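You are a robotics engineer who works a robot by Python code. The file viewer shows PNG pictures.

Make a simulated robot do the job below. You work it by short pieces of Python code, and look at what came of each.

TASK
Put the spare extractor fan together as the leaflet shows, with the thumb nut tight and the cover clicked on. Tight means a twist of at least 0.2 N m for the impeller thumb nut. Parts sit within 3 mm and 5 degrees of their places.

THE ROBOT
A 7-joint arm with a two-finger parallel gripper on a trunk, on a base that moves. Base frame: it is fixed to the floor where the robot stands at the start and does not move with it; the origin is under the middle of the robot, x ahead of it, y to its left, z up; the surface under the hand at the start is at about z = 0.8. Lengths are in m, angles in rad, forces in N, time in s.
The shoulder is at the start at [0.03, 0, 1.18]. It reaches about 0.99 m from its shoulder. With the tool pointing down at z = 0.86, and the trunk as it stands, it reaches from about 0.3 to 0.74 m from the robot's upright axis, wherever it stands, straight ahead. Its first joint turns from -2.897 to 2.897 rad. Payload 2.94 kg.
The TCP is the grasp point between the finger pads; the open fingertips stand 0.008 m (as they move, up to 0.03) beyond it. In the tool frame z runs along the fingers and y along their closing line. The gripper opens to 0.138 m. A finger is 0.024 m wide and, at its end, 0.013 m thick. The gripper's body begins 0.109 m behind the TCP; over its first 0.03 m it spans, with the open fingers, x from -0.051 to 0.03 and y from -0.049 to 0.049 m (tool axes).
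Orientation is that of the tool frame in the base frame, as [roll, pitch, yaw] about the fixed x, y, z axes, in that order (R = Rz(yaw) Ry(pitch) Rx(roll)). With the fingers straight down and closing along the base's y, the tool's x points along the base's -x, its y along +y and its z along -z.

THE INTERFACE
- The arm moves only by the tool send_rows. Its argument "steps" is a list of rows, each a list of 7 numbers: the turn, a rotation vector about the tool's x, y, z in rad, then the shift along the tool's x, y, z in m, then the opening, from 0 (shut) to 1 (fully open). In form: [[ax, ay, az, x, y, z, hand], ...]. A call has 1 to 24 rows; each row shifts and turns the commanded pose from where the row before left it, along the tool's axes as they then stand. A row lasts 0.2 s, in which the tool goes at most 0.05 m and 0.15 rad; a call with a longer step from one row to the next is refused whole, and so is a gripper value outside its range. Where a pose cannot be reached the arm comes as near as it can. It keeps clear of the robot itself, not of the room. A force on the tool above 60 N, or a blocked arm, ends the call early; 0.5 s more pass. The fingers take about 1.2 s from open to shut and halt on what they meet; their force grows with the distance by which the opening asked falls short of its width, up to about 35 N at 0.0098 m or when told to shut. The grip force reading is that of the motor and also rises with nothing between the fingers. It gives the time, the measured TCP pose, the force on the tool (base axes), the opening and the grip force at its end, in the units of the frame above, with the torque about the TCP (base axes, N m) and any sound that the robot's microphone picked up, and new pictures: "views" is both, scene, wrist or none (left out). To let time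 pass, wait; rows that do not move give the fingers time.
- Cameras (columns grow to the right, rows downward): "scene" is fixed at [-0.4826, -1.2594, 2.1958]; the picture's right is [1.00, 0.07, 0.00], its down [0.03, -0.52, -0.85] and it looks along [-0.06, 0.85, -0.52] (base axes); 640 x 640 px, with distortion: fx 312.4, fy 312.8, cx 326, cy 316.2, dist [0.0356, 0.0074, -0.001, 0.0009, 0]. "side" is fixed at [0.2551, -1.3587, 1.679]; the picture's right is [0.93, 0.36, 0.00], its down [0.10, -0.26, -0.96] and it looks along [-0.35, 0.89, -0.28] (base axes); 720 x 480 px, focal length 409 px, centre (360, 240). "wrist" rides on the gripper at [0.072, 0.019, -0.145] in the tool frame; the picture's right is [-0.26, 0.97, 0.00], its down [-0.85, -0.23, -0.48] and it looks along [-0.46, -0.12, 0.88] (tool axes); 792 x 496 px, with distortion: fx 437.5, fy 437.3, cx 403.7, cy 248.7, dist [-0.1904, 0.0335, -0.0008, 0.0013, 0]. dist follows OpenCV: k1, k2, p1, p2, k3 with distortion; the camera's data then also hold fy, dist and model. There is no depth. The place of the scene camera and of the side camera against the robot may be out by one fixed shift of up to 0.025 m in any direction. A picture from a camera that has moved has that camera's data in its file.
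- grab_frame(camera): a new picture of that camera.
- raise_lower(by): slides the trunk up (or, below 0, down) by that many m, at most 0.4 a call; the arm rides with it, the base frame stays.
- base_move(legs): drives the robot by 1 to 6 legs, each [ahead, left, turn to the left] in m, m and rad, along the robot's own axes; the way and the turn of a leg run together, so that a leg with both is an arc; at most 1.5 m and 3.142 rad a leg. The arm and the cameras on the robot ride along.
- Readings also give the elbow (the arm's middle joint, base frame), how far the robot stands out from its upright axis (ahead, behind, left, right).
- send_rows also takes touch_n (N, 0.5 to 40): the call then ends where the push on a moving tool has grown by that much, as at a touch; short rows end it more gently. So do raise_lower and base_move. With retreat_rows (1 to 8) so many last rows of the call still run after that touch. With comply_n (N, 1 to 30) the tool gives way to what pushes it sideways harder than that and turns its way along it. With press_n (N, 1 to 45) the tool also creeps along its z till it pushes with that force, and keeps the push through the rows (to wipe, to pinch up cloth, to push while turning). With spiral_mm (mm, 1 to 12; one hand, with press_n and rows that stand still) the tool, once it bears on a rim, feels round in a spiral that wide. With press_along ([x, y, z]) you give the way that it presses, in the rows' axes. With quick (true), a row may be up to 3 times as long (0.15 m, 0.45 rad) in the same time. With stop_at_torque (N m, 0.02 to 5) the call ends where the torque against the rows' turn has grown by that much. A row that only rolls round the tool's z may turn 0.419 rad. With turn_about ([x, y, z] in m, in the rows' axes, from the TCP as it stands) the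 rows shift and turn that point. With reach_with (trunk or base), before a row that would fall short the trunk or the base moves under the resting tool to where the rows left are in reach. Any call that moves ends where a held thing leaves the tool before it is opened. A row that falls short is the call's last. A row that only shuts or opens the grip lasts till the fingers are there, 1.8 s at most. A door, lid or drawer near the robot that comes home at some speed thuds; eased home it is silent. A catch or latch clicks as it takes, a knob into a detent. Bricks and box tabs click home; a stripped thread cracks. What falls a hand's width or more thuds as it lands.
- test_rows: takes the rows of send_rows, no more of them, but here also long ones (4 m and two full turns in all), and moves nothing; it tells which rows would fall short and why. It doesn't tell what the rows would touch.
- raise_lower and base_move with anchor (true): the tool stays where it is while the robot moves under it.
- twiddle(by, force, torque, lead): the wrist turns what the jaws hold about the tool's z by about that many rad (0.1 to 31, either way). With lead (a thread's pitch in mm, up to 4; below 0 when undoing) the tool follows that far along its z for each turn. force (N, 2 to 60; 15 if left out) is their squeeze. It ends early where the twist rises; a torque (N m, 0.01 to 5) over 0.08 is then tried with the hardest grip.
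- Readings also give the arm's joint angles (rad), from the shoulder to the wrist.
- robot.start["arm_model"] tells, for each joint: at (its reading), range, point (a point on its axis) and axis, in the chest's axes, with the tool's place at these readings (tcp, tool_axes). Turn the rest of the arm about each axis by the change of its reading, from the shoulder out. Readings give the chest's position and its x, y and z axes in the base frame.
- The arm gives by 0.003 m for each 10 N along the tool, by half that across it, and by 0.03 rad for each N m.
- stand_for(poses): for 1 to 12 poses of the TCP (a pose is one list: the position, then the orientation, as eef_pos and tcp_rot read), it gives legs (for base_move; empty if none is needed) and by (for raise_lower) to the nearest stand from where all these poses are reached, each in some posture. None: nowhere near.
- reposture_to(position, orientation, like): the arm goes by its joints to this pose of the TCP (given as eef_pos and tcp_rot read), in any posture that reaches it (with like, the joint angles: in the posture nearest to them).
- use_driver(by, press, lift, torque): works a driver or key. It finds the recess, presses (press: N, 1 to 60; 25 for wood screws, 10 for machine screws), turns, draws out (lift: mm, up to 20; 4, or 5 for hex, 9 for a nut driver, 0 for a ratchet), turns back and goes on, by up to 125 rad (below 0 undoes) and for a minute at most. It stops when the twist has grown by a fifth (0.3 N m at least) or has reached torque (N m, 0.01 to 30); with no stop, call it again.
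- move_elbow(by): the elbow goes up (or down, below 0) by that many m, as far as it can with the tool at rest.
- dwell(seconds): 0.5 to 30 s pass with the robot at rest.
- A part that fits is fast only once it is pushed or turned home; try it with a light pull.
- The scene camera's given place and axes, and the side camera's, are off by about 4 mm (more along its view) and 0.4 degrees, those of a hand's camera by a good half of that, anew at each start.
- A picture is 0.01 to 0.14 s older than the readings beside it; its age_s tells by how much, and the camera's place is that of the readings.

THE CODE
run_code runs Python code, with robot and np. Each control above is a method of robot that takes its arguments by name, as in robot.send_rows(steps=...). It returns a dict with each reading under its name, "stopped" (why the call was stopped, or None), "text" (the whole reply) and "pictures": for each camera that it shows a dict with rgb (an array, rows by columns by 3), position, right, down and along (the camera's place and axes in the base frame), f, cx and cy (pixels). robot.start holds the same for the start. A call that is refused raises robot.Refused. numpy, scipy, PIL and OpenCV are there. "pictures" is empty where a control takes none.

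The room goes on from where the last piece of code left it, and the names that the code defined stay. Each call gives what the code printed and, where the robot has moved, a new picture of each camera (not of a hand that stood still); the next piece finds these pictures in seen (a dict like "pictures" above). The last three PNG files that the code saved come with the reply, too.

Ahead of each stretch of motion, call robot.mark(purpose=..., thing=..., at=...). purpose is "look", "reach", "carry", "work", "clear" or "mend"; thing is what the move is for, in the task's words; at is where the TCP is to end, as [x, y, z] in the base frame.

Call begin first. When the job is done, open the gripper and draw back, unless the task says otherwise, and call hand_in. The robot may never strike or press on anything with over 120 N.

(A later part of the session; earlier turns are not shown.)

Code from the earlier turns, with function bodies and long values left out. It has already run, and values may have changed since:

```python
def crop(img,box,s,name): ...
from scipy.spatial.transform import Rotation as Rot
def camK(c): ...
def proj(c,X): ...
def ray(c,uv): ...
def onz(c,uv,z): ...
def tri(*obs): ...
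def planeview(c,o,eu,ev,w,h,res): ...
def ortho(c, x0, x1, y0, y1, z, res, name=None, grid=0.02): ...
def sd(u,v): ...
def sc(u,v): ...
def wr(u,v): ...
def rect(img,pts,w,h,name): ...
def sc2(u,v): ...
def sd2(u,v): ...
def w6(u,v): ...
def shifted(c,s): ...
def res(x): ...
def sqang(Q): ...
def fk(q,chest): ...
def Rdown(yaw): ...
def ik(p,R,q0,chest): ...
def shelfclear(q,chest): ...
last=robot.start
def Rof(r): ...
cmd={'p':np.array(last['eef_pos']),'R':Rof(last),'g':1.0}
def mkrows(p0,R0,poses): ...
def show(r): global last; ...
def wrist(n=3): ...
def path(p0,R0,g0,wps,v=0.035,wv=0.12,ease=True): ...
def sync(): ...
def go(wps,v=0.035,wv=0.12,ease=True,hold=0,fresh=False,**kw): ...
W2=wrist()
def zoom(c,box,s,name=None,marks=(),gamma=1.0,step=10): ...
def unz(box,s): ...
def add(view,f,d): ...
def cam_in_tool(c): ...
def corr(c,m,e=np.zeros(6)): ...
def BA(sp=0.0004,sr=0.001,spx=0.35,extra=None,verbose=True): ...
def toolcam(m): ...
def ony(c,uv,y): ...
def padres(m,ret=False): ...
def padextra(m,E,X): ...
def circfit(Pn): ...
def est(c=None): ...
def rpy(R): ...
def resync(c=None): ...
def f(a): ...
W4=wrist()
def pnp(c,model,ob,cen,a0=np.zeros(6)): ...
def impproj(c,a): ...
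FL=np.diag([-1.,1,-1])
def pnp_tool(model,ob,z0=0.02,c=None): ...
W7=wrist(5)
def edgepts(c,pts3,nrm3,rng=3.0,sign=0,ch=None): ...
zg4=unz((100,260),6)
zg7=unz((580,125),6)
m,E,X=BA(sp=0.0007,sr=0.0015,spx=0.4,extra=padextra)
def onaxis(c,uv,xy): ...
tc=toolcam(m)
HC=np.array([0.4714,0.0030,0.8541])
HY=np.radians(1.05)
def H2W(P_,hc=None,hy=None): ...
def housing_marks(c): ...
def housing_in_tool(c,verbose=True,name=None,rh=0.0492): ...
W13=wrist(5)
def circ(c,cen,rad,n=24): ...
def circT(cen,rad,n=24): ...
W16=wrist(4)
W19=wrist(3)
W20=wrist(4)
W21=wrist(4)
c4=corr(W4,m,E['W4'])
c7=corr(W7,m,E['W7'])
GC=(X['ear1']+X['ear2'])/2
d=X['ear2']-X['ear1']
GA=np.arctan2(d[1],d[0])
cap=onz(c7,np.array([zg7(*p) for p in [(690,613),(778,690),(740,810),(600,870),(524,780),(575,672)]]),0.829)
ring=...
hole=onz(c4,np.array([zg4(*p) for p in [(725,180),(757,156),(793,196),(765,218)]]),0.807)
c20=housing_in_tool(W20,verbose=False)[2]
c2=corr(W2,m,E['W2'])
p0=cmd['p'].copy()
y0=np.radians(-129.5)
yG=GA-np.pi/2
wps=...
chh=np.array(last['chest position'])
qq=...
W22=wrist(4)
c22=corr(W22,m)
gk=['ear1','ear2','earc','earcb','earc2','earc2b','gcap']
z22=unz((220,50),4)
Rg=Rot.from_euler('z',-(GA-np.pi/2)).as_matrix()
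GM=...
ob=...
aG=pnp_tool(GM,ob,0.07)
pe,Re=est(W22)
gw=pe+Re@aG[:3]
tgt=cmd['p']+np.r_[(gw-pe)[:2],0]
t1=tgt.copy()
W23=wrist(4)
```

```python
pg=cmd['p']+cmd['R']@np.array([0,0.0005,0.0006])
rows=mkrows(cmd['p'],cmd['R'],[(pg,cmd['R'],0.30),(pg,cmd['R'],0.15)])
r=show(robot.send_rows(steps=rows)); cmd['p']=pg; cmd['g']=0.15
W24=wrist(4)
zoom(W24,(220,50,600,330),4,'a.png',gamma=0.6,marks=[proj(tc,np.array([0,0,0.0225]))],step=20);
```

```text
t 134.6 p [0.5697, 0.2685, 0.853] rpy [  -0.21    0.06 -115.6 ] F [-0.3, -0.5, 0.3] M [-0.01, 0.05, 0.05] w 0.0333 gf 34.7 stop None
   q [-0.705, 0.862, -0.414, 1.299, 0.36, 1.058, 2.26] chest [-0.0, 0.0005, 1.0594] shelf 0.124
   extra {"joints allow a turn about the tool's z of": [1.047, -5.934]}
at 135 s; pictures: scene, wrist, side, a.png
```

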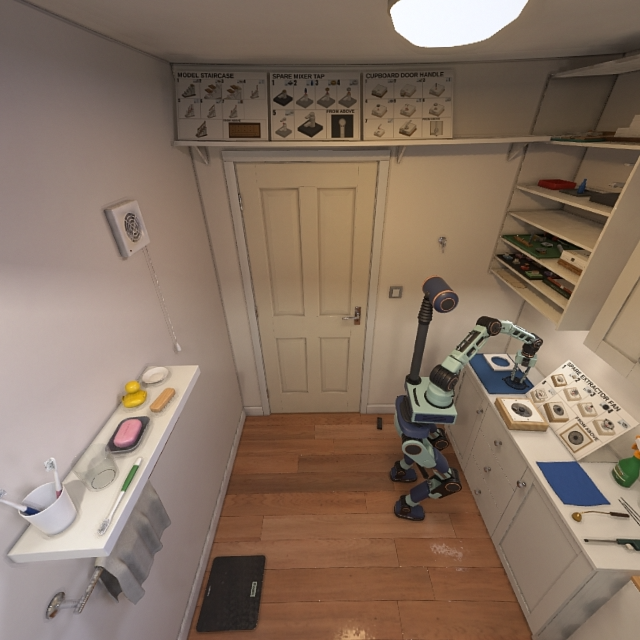

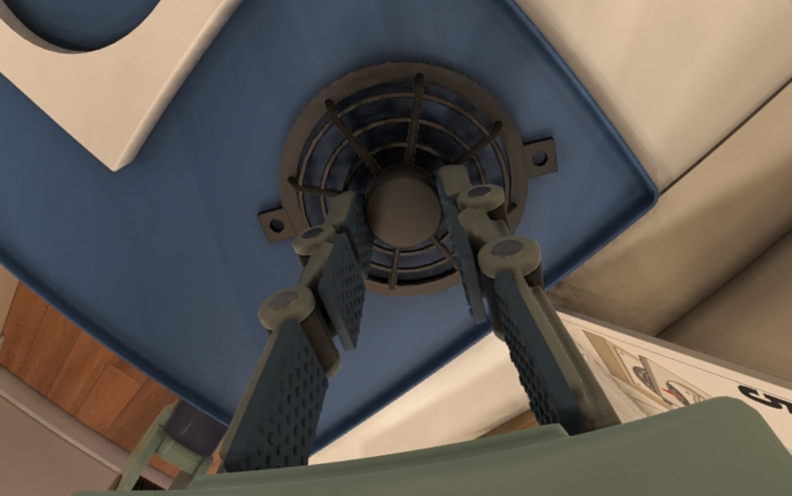

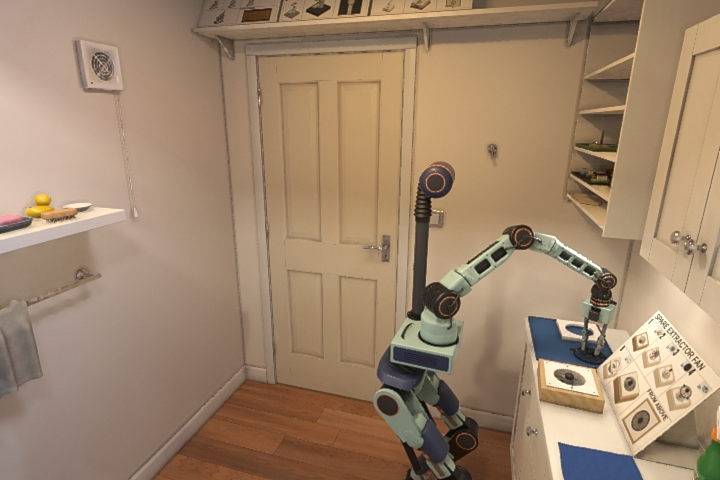

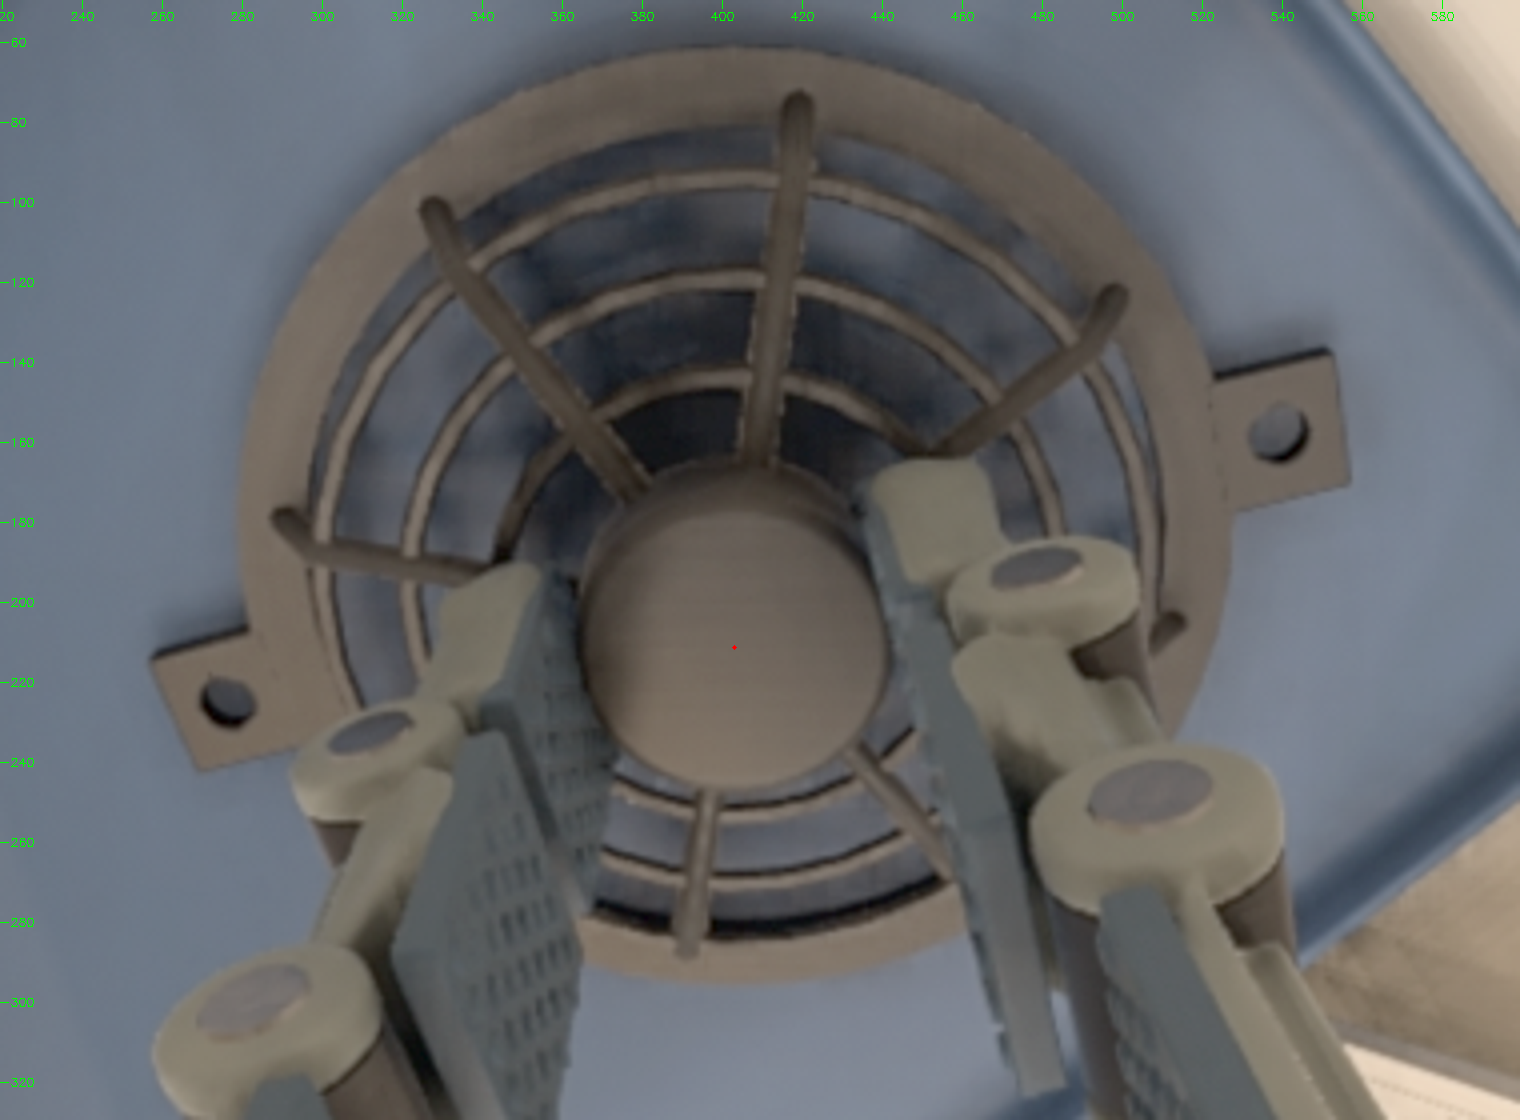

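```python
ob={'ear1':z22(229,702),'ear2':z22(1278,432),'earcb':z22(149,661),'earc':z22(199,773),'earc2':z22(1334,353),'earc2b':z22(1352,484),'gcap':z22(735,649)}
aG=pnp_tool(GM,ob,0.045)
robot.mark(purpose='carry',thing='guard',at=[0.4714,0.003,0.902])
p0=cmd['p'].copy(); g=cmd['g']
yP=HY+aG[5]
wps=[([p0[0]-0.002,p0[1],0.875],Rdown(yG+0.03),g),([0.535,0.25,0.908],Rdown(yG+0.40),g),([0.495,0.19,0.928],Rdown(yG+0.85),g),([0.473,0.05,0.932],Rdown(yP-0.25),g),([0.4716,0.008,0.929],Rdown(yP-0.02),g),([0.4716,0.004,0.9175],Rdown(yP),g)]
r=go(wps,v=0.03,wv=0.135,views='none')
W25=wrist(4); print(est(W25)[0],rpy(est(W25)[1]))
pw,Rw,c25=housing_in_tool(W25,name='b.png')
zoom(W25,(220,50,600,330),4,'a.png',gamma=0.8,step=20,marks=[proj(tc,aG[:3]+Rot.from_rotvec(aG[3:]).as_matrix()@FL@v) for v in GM.values()]);
```

```text
in tool mm [ 0.029   0.159  44.9729] rot deg [-0.1823 -0.3691 -0.1572] res 1.03
t 138.8 p [0.4723, 0.0046, 0.9176] rpy [-0.15 -0.17  0.78] F [-0.5, -0.2, -0.1] M [-0.02, -0.02, 0.0] w 0.0333 gf 34.8 stop None
   q [-0.129, 0.34, -0.14, 1.932, 0.059, 0.873, -0.054] chest [-0.0001, 0.0004, 1.0594] shelf 0.133
   extra {"joints allow a turn about the tool's z of": [3.84, -3.84]}
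   err mm [0.7 0.6 0.1]
[0.4721 0.0042 0.9173] [-0.15 -0.19  0.73]
n 95 rms px 0.11 e [-0.7472 -0.622   0.9154  2.1483 -1.0658  1.4934] tool [0.4719 0.0032 0.9161] [-0.16 -0.32  0.79]
at 139 s; pictures: scene, wrist, side, b.png, a.png
```

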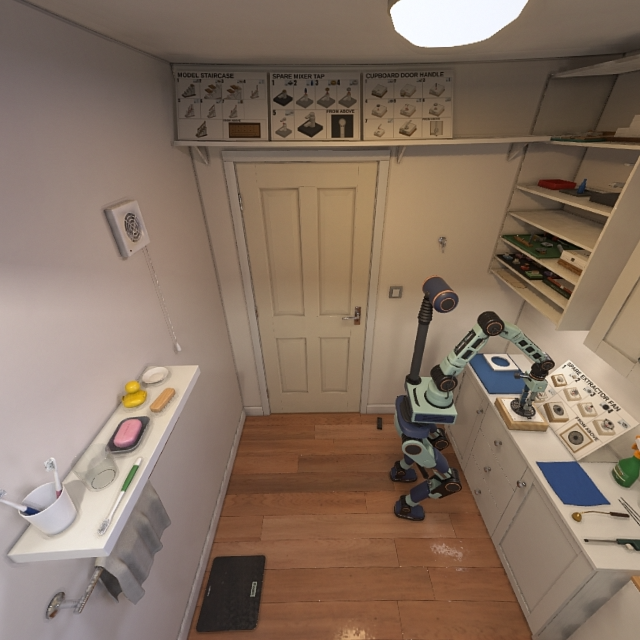

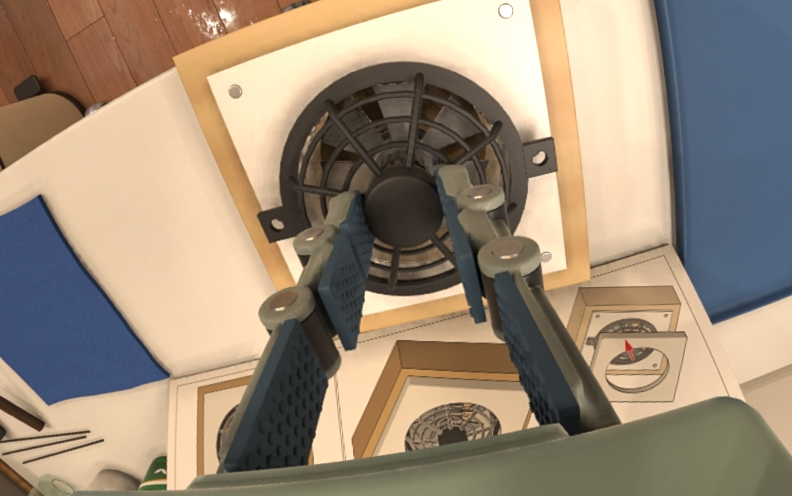

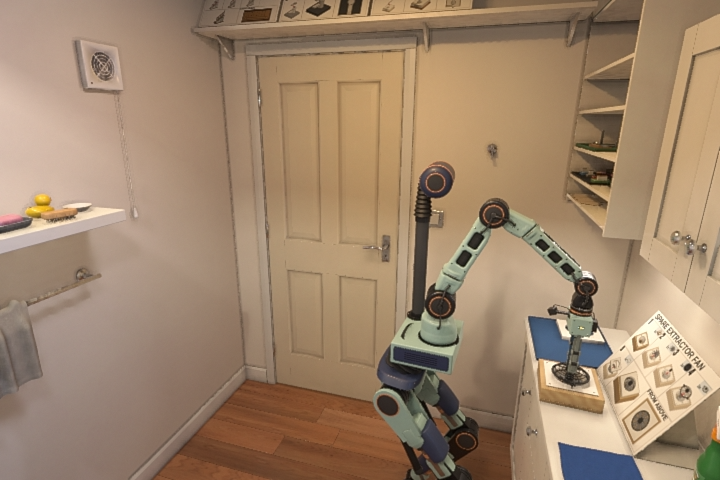

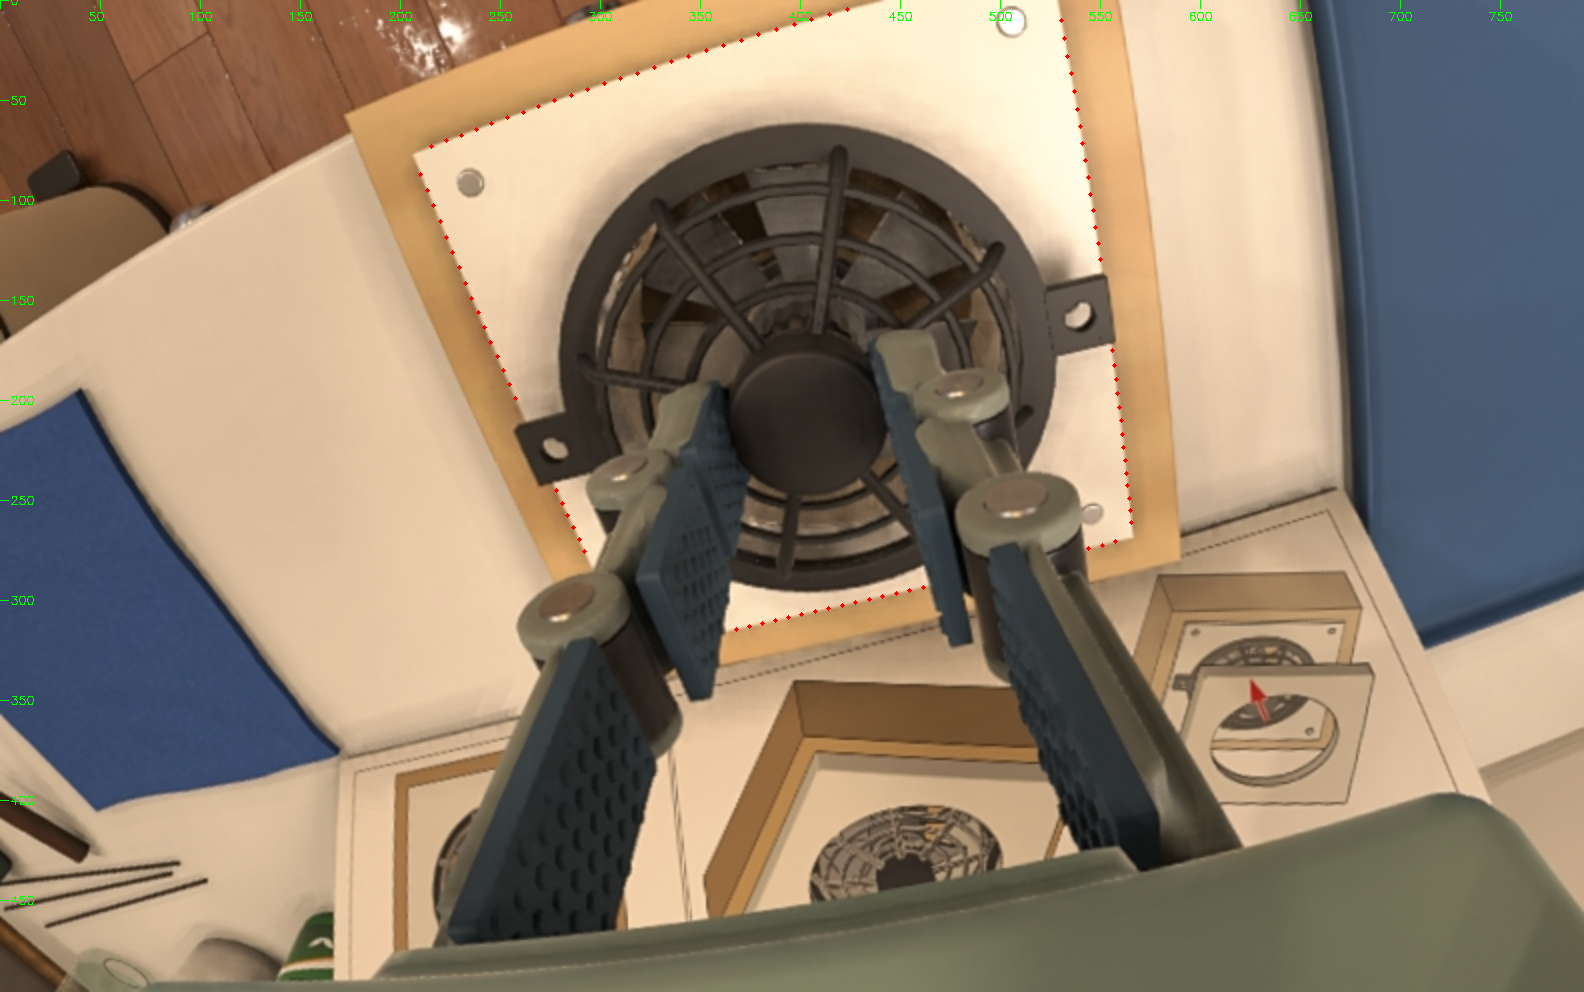

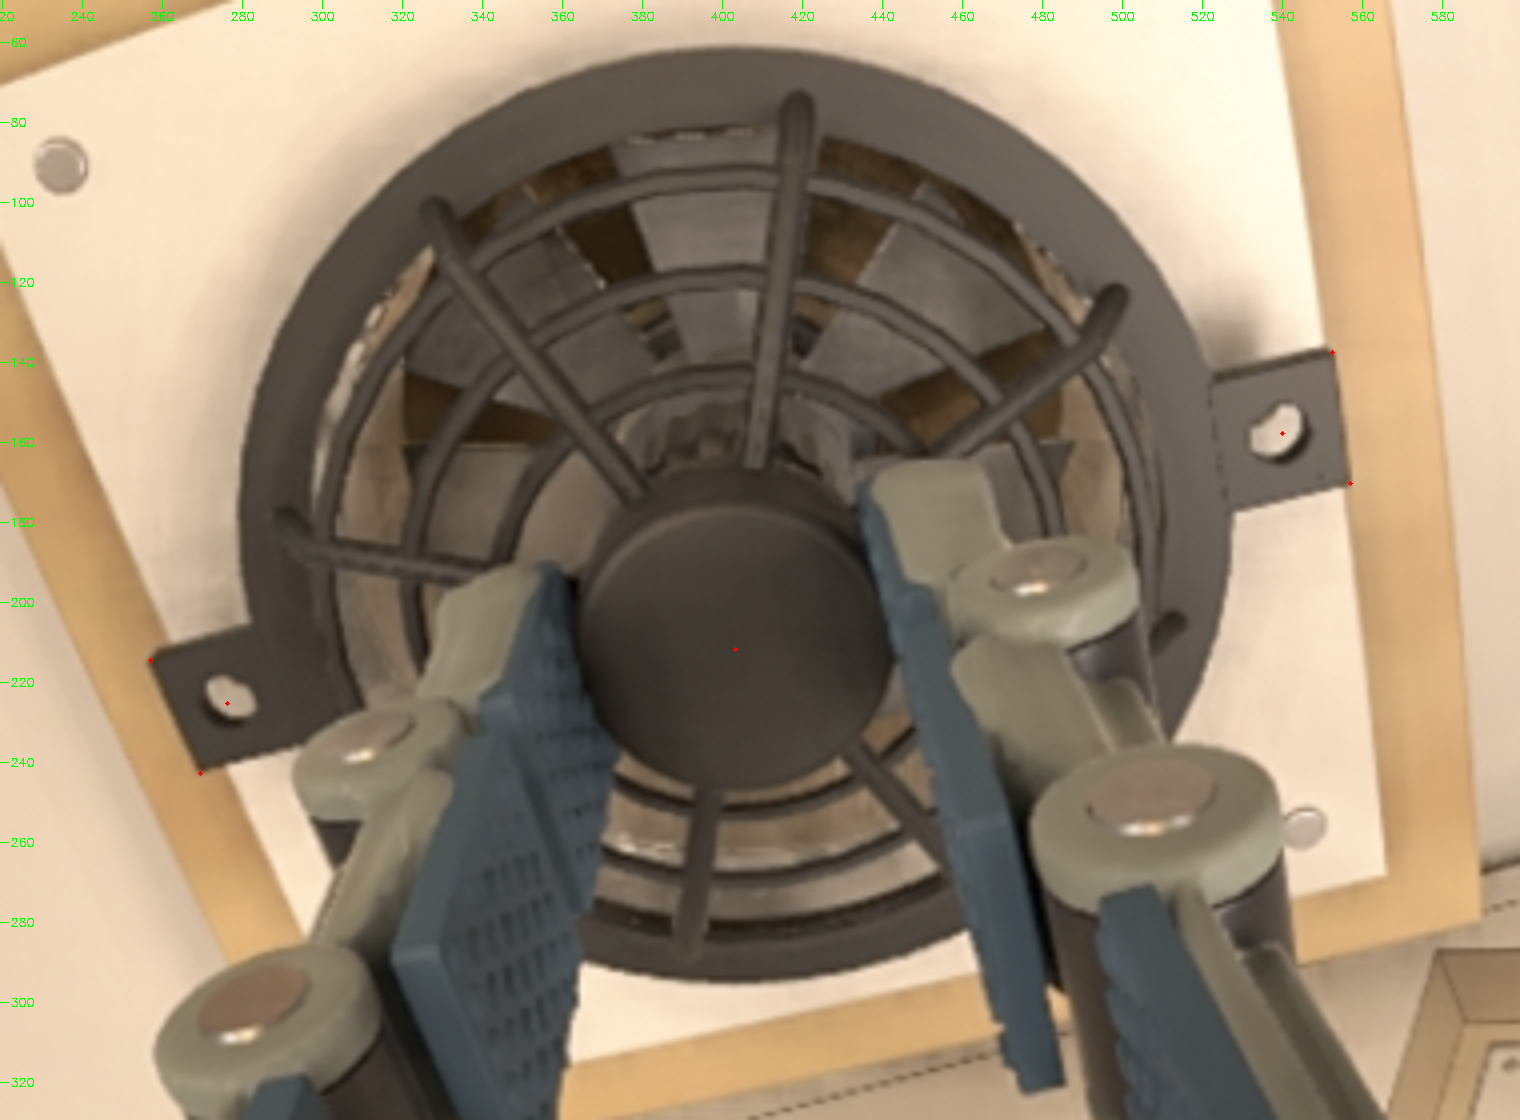

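```python
Rh=Rot.from_euler('z',HY).as_matrix()
def W2H(p): return (np.asarray(p)-HC)@Rh
c19=housing_in_tool(W19,verbose=False)[2]
pt=tri((c19,(257.3,220.7)),(c20,(554,195.8))); print('pin top',W2H(pt[0])*1000,pt[1])
pb=tri((c19,(262,214.3)),(c20,(549,190.3))); print('pin base',W2H(pb[0])*1000,pb[1])
def ears(pw,Rw):
    Rg_=Rot.from_rotvec(aG[3:]).as_matrix()@FL
    for k in ('ear1','ear2'):
        e=W2H(pw+Rw@(aG[:3]+Rg_@(GM[k]-[0,0,0.003]))); print(k,e*1000)
ears(pw,Rw)
```

```text
pin top [ -0.1182 -64.1212   6.9244] [0.0, 0.0]
pin base [ -0.1596 -63.9408   0.2413] [0.0, 0.0]
ear1 [  0.6539 -63.8373  13.983 ]
ear2 [ 0.8845 64.3625 14.0213]
at 139 s; pictures: none, as the robot has not moved
```

```python
RG=Rot.from_euler('z',np.radians(0.1)).as_matrix()@cmd['R']
t1=cmd['p']+np.array([-0.0007,-0.00025,-0.005])
r=go([(t1,RG,g)],v=0.0025,ease=False,views='none')
W26=wrist(3); pw,Rw,c26=housing_in_tool(W26); ears(pw,Rw)
Rg_=Rot.from_rotvec(aG[3:]).as_matrix()@FL
e=np.array([W2H(pw+Rw@(aG[:3]+Rg_@(GM[k]-[0,0,0.003]))) for k in ('ear1','ear2')])
off=e.mean(0); dy=(e[1,0]-e[0,0])/0.128
print(off*1000,np.degrees(dy))
if np.linalg.norm(off[:2])<0.0009:
    RG=Rot.from_euler('z',0.7*dy).as_matrix()@cmd['R']
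    t0=cmd['p']+np.r_[-0.8*off[:2],-0.0006]; t2=t0-[0,0,0.012]
    r=go([(t0,RG,g),(t2,RG,g)],v=0.0012,ease=False,views='none',touch_n=3)
    W27=wrist(3); pw,Rw,c27=housing_in_tool(W27); ears(pw,Rw)
    zoom(W27,(220,50,600,330),4,'a.png',gamma=0.8,step=20,marks=[proj(tc,aG[:3]+Rg_@v) for v in GM.values()]);
```

```text
t 139.7 p [0.4722, 0.0035, 0.9115] rpy [-0.03  0.    0.78] F [-0.3, -0.2, 0.5] M [0.02, 0.03, 0.03] w 0.0333 gf 34.8 stop None
   q [-0.126, 0.349, -0.138, 1.937, 0.063, 0.859, -0.058] chest [-0.0001, 0.0005, 1.0594] shelf 0.135
   extra {"joints allow a turn about the tool's z of": [3.84, -3.84]}
   err mm [ 1.3 -0.2 -1. ]
n 97 rms px 0.12 e [-0.2066 -1.4653  1.4803  2.6213 -1.4242  2.1057] tool [0.4716 0.0031 0.9106] [-0.02 -0.23  0.77]
ear1 [  0.2829 -63.8481   8.3599]
ear2 [ 0.5635 64.3512  8.7126]
[0.4232 0.2516 8.5362] 0.12556801505598333
t 141.9 p [0.4706, 0.0046, 0.9037] rpy [-0.15 -0.06  0.78] F [-0.4, -0.1, 0.3] M [-0.04, 0.0, 0.0] w 0.0333 gf 34.4 stop stopped in row 8: the force on the tool changed by as much as was asked; the commanded pose now lies on the row's line, as far along as the tool got
   q [-0.126, 0.36, -0.138, 1.946, 0.063, 0.84, -0.058] chest [-0.0, 0.0005, 1.0594] shelf 0.139
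   extra {"joints allow a turn about the tool's z of": [3.84, -3.84], 'stopped in row 8': "the force on the tool changed by as much as was asked; the commanded pose now lies on the row's line, as far along as the tool got"}
n 96 rms px 0.11 e [-0.9655 -1.5384  1.3002  2.8475 -0.9951  1.2732] tool [0.4713 0.003  0.9036] [-0.09 -0.29  0.77]
ear1 [  0.045  -63.9625   1.4539]
ear2 [ 0.3145 64.2371  1.6534]
at 142 s; pictures: scene, wrist, side, a.png
```

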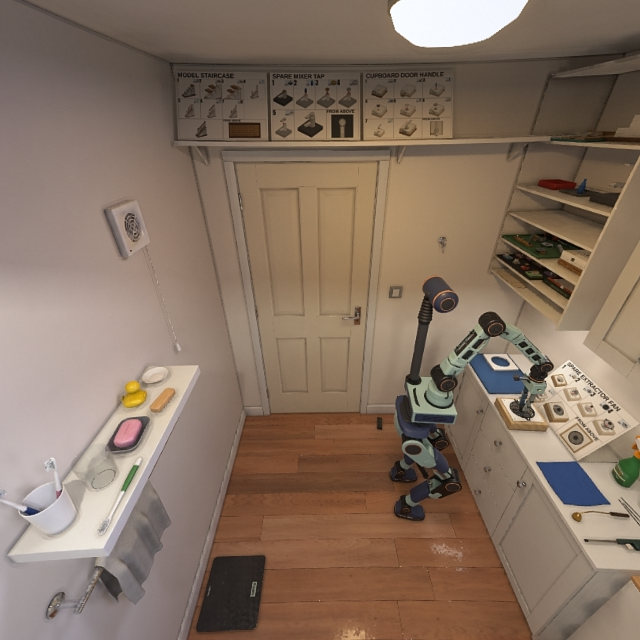

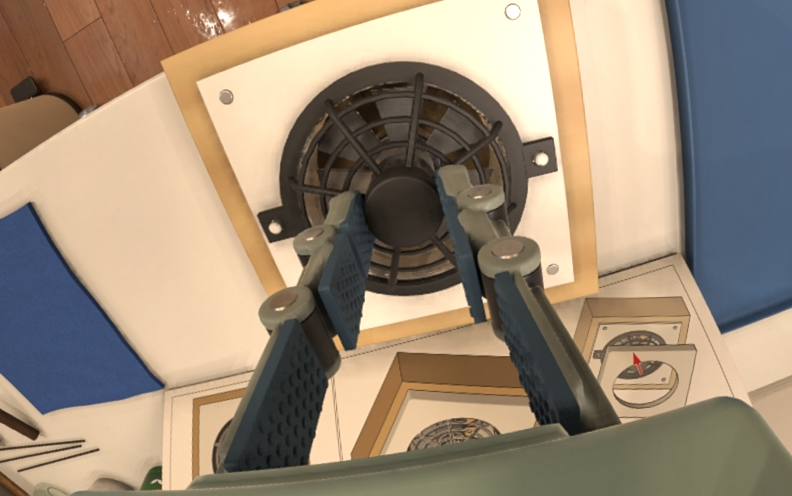

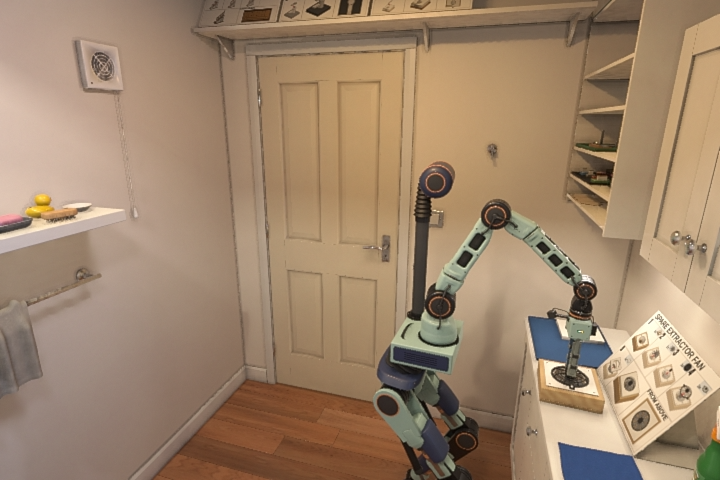

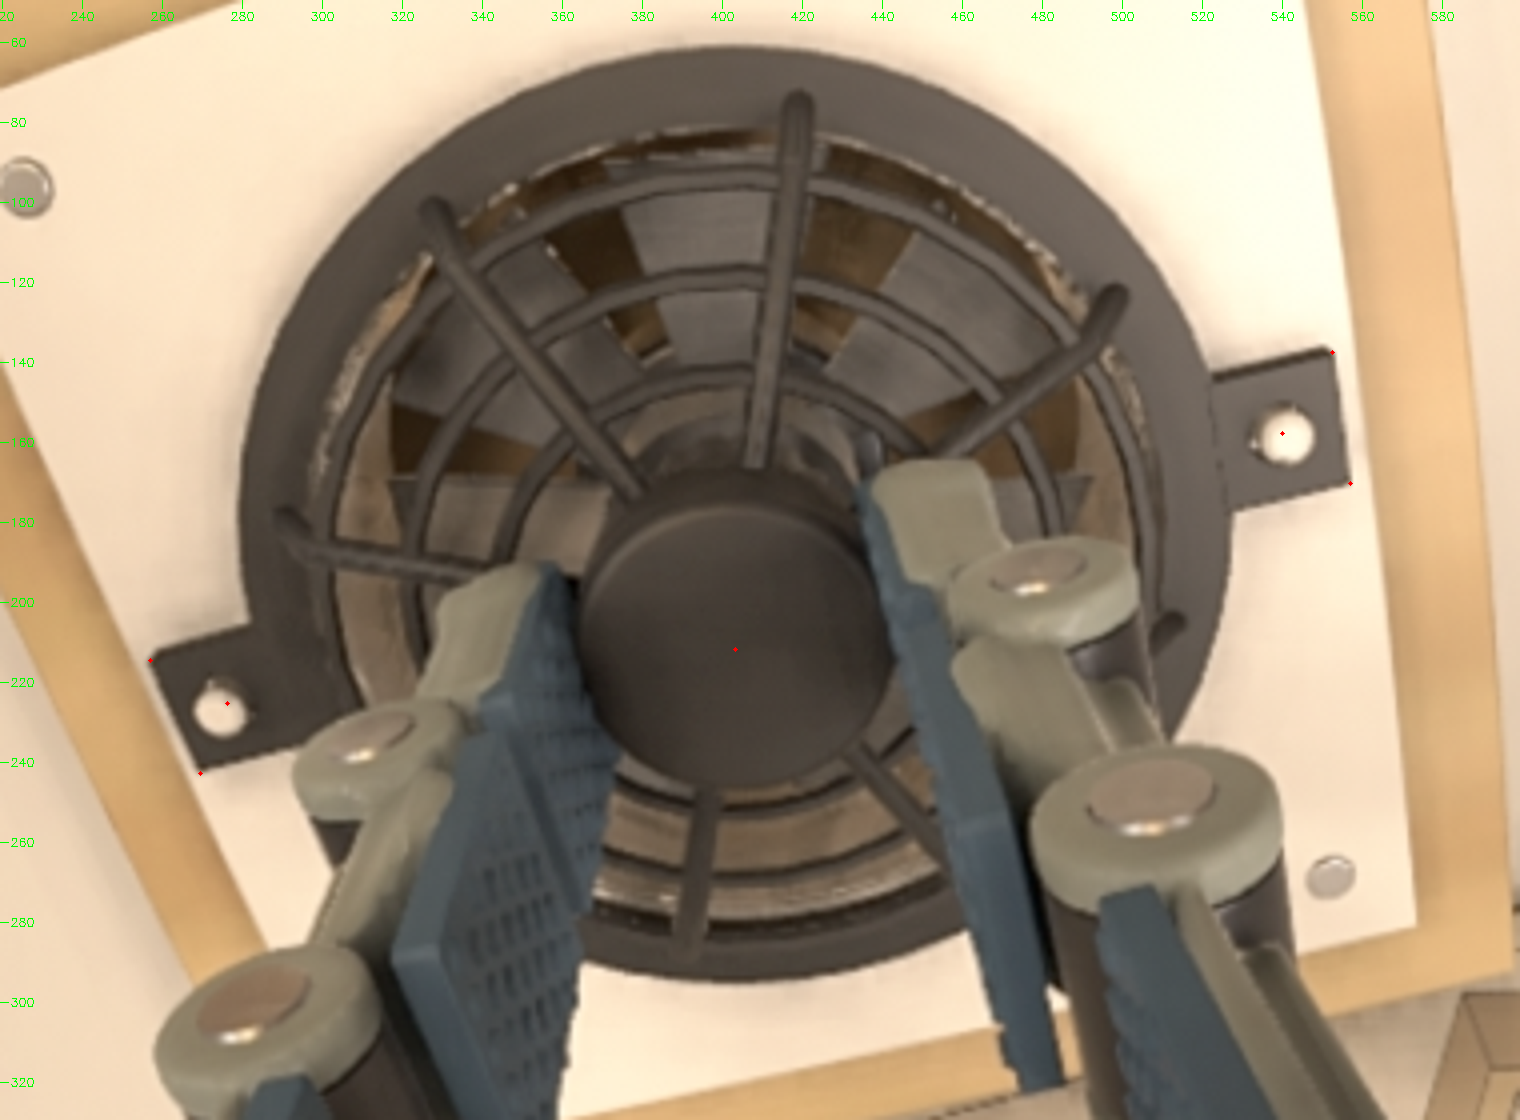

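```python
robot.mark(purpose='work',thing='guard',at=[0.4714,0.003,0.902])
r=show(robot.send_rows(steps=[[0,0,0,0,0,0,g]]*4,press_n=10)); sync()
W28=wrist(3); pw,Rw,c28=housing_in_tool(W28); ears(pw,Rw)
zoom(W28,(220,50,600,330),4,'a.png',gamma=0.8,step=20,marks=[proj(tc,aG[:3]+Rg_@v) for v in GM.values()]);
```

```text
t 142.8 p [0.4707, 0.0046, 0.9036] rpy [-0.21 -0.23  0.84] F [-1.8, -0.9, 9.6] M [0.23, 0.03, 0.18] w 0.0333 gf 34.6 stop None
   q [-0.127, 0.361, -0.138, 1.944, 0.061, 0.838, -0.058] chest [0.0007, 0.0004, 1.0591] shelf 0.139
   extra {'mean force': [-1.59, -0.19, 8.3], "joints allow a turn about the tool's z of": [3.84, -3.84]}
n 95 rms px 0.11 e [-1.0028 -1.4989  1.2289  2.969  -0.9752  1.3157] tool [0.4714 0.0031 0.9035] [-0.17 -0.37  0.83]
ear1 [  0.1919 -63.9916   1.4521]
ear2 [ 0.3386 64.2083  1.4769]
at 143 s; pictures: scene, wrist, side, a.png
```

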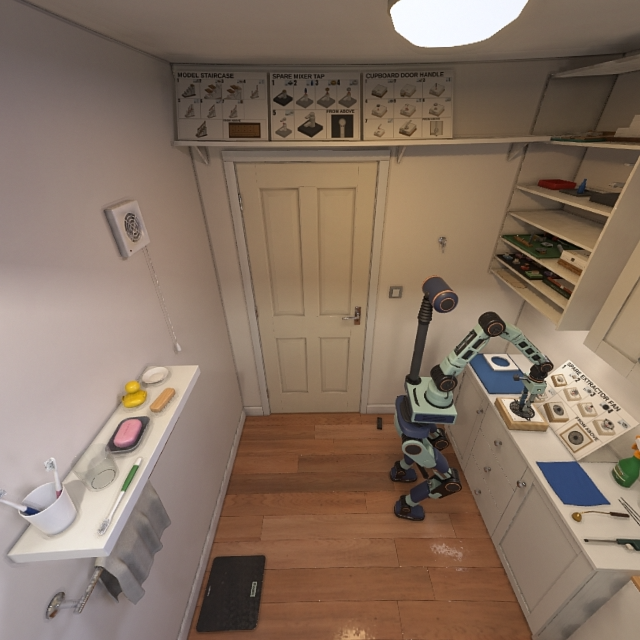

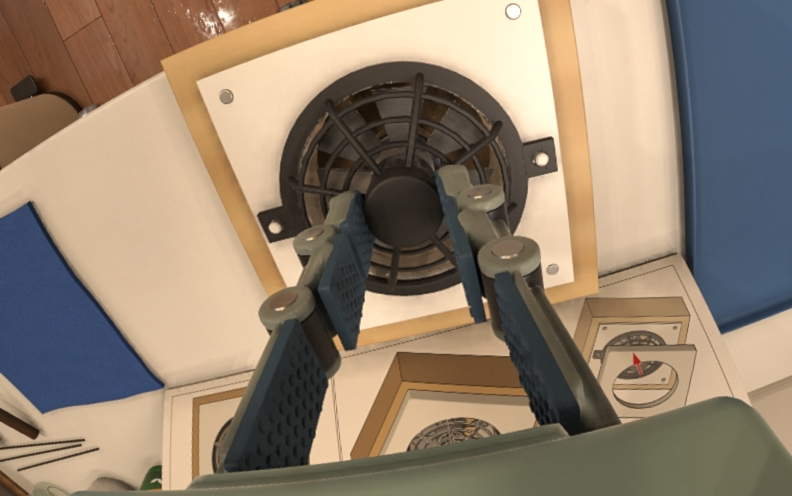

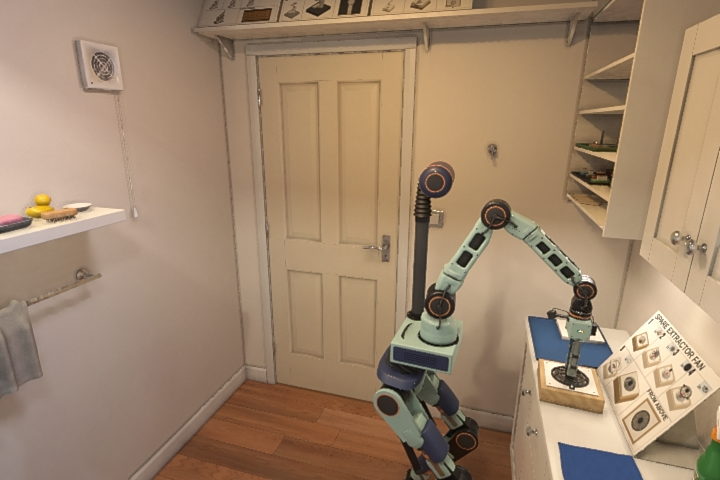

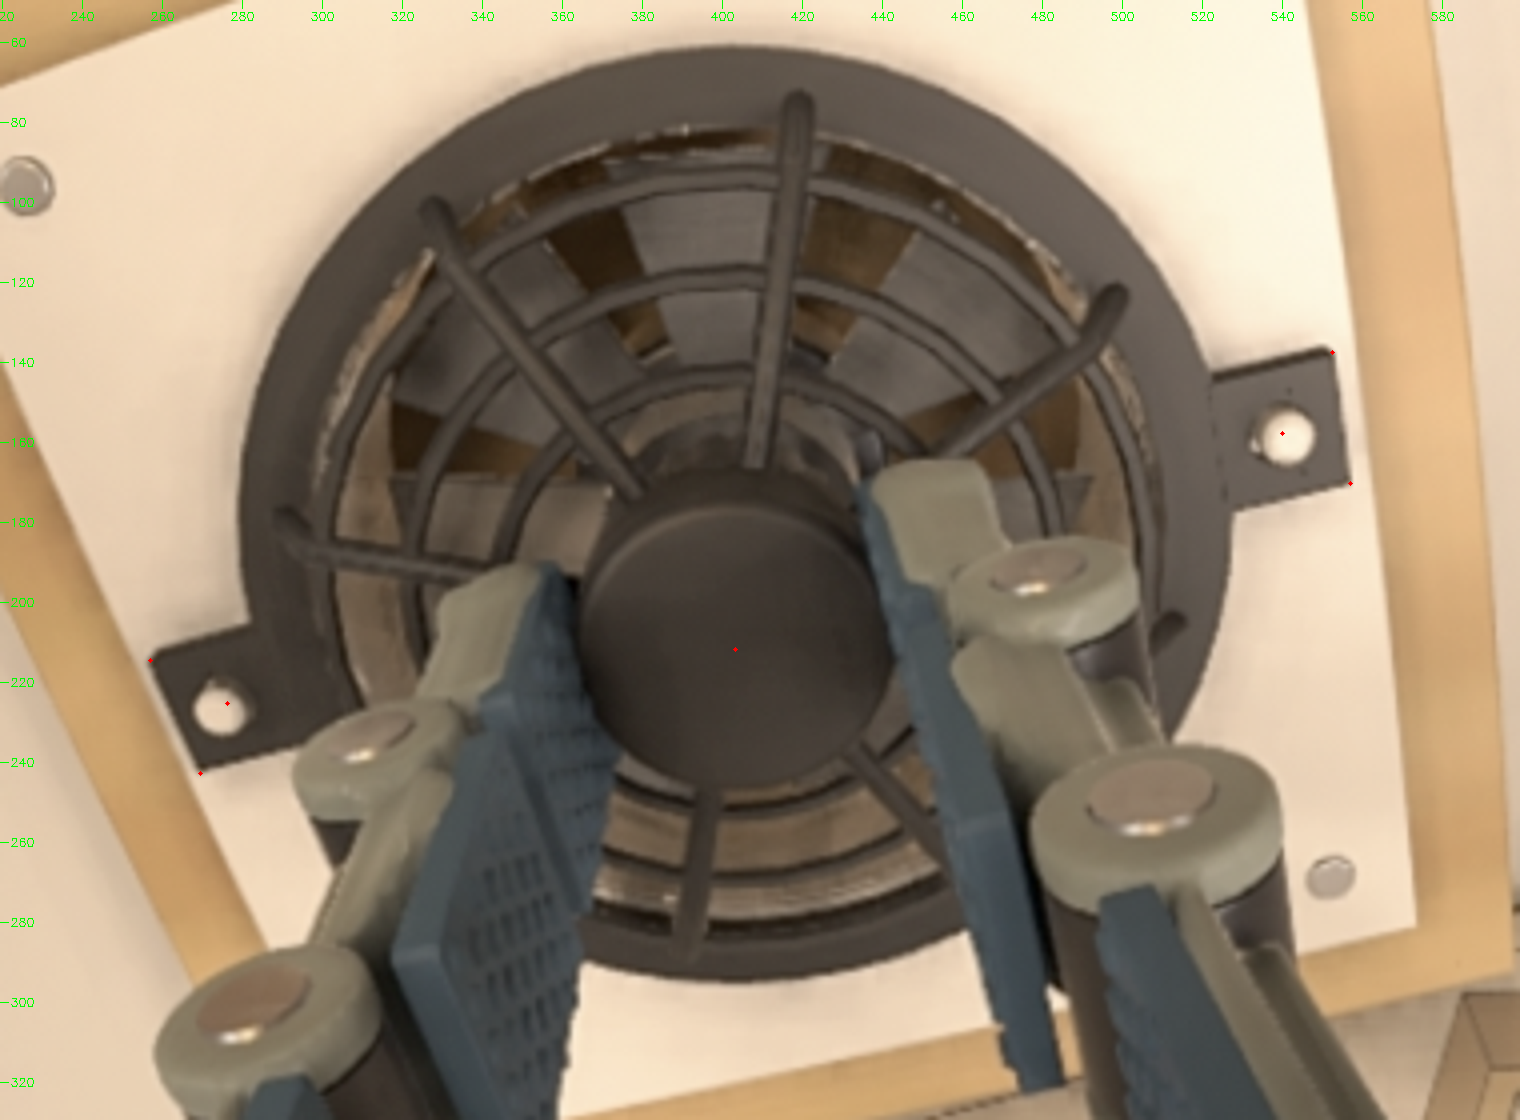

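```python
zoom(W22,(0,0,280,175),5,'a.png',step=20)
zoom(W4,(335,245,650,470),5,'b.png',step=20)
zoom(W13,(280,300,560,475),5,'c.png',step=20);
```

```text
at 143 s; pictures: a.png, b.png, c.png
```

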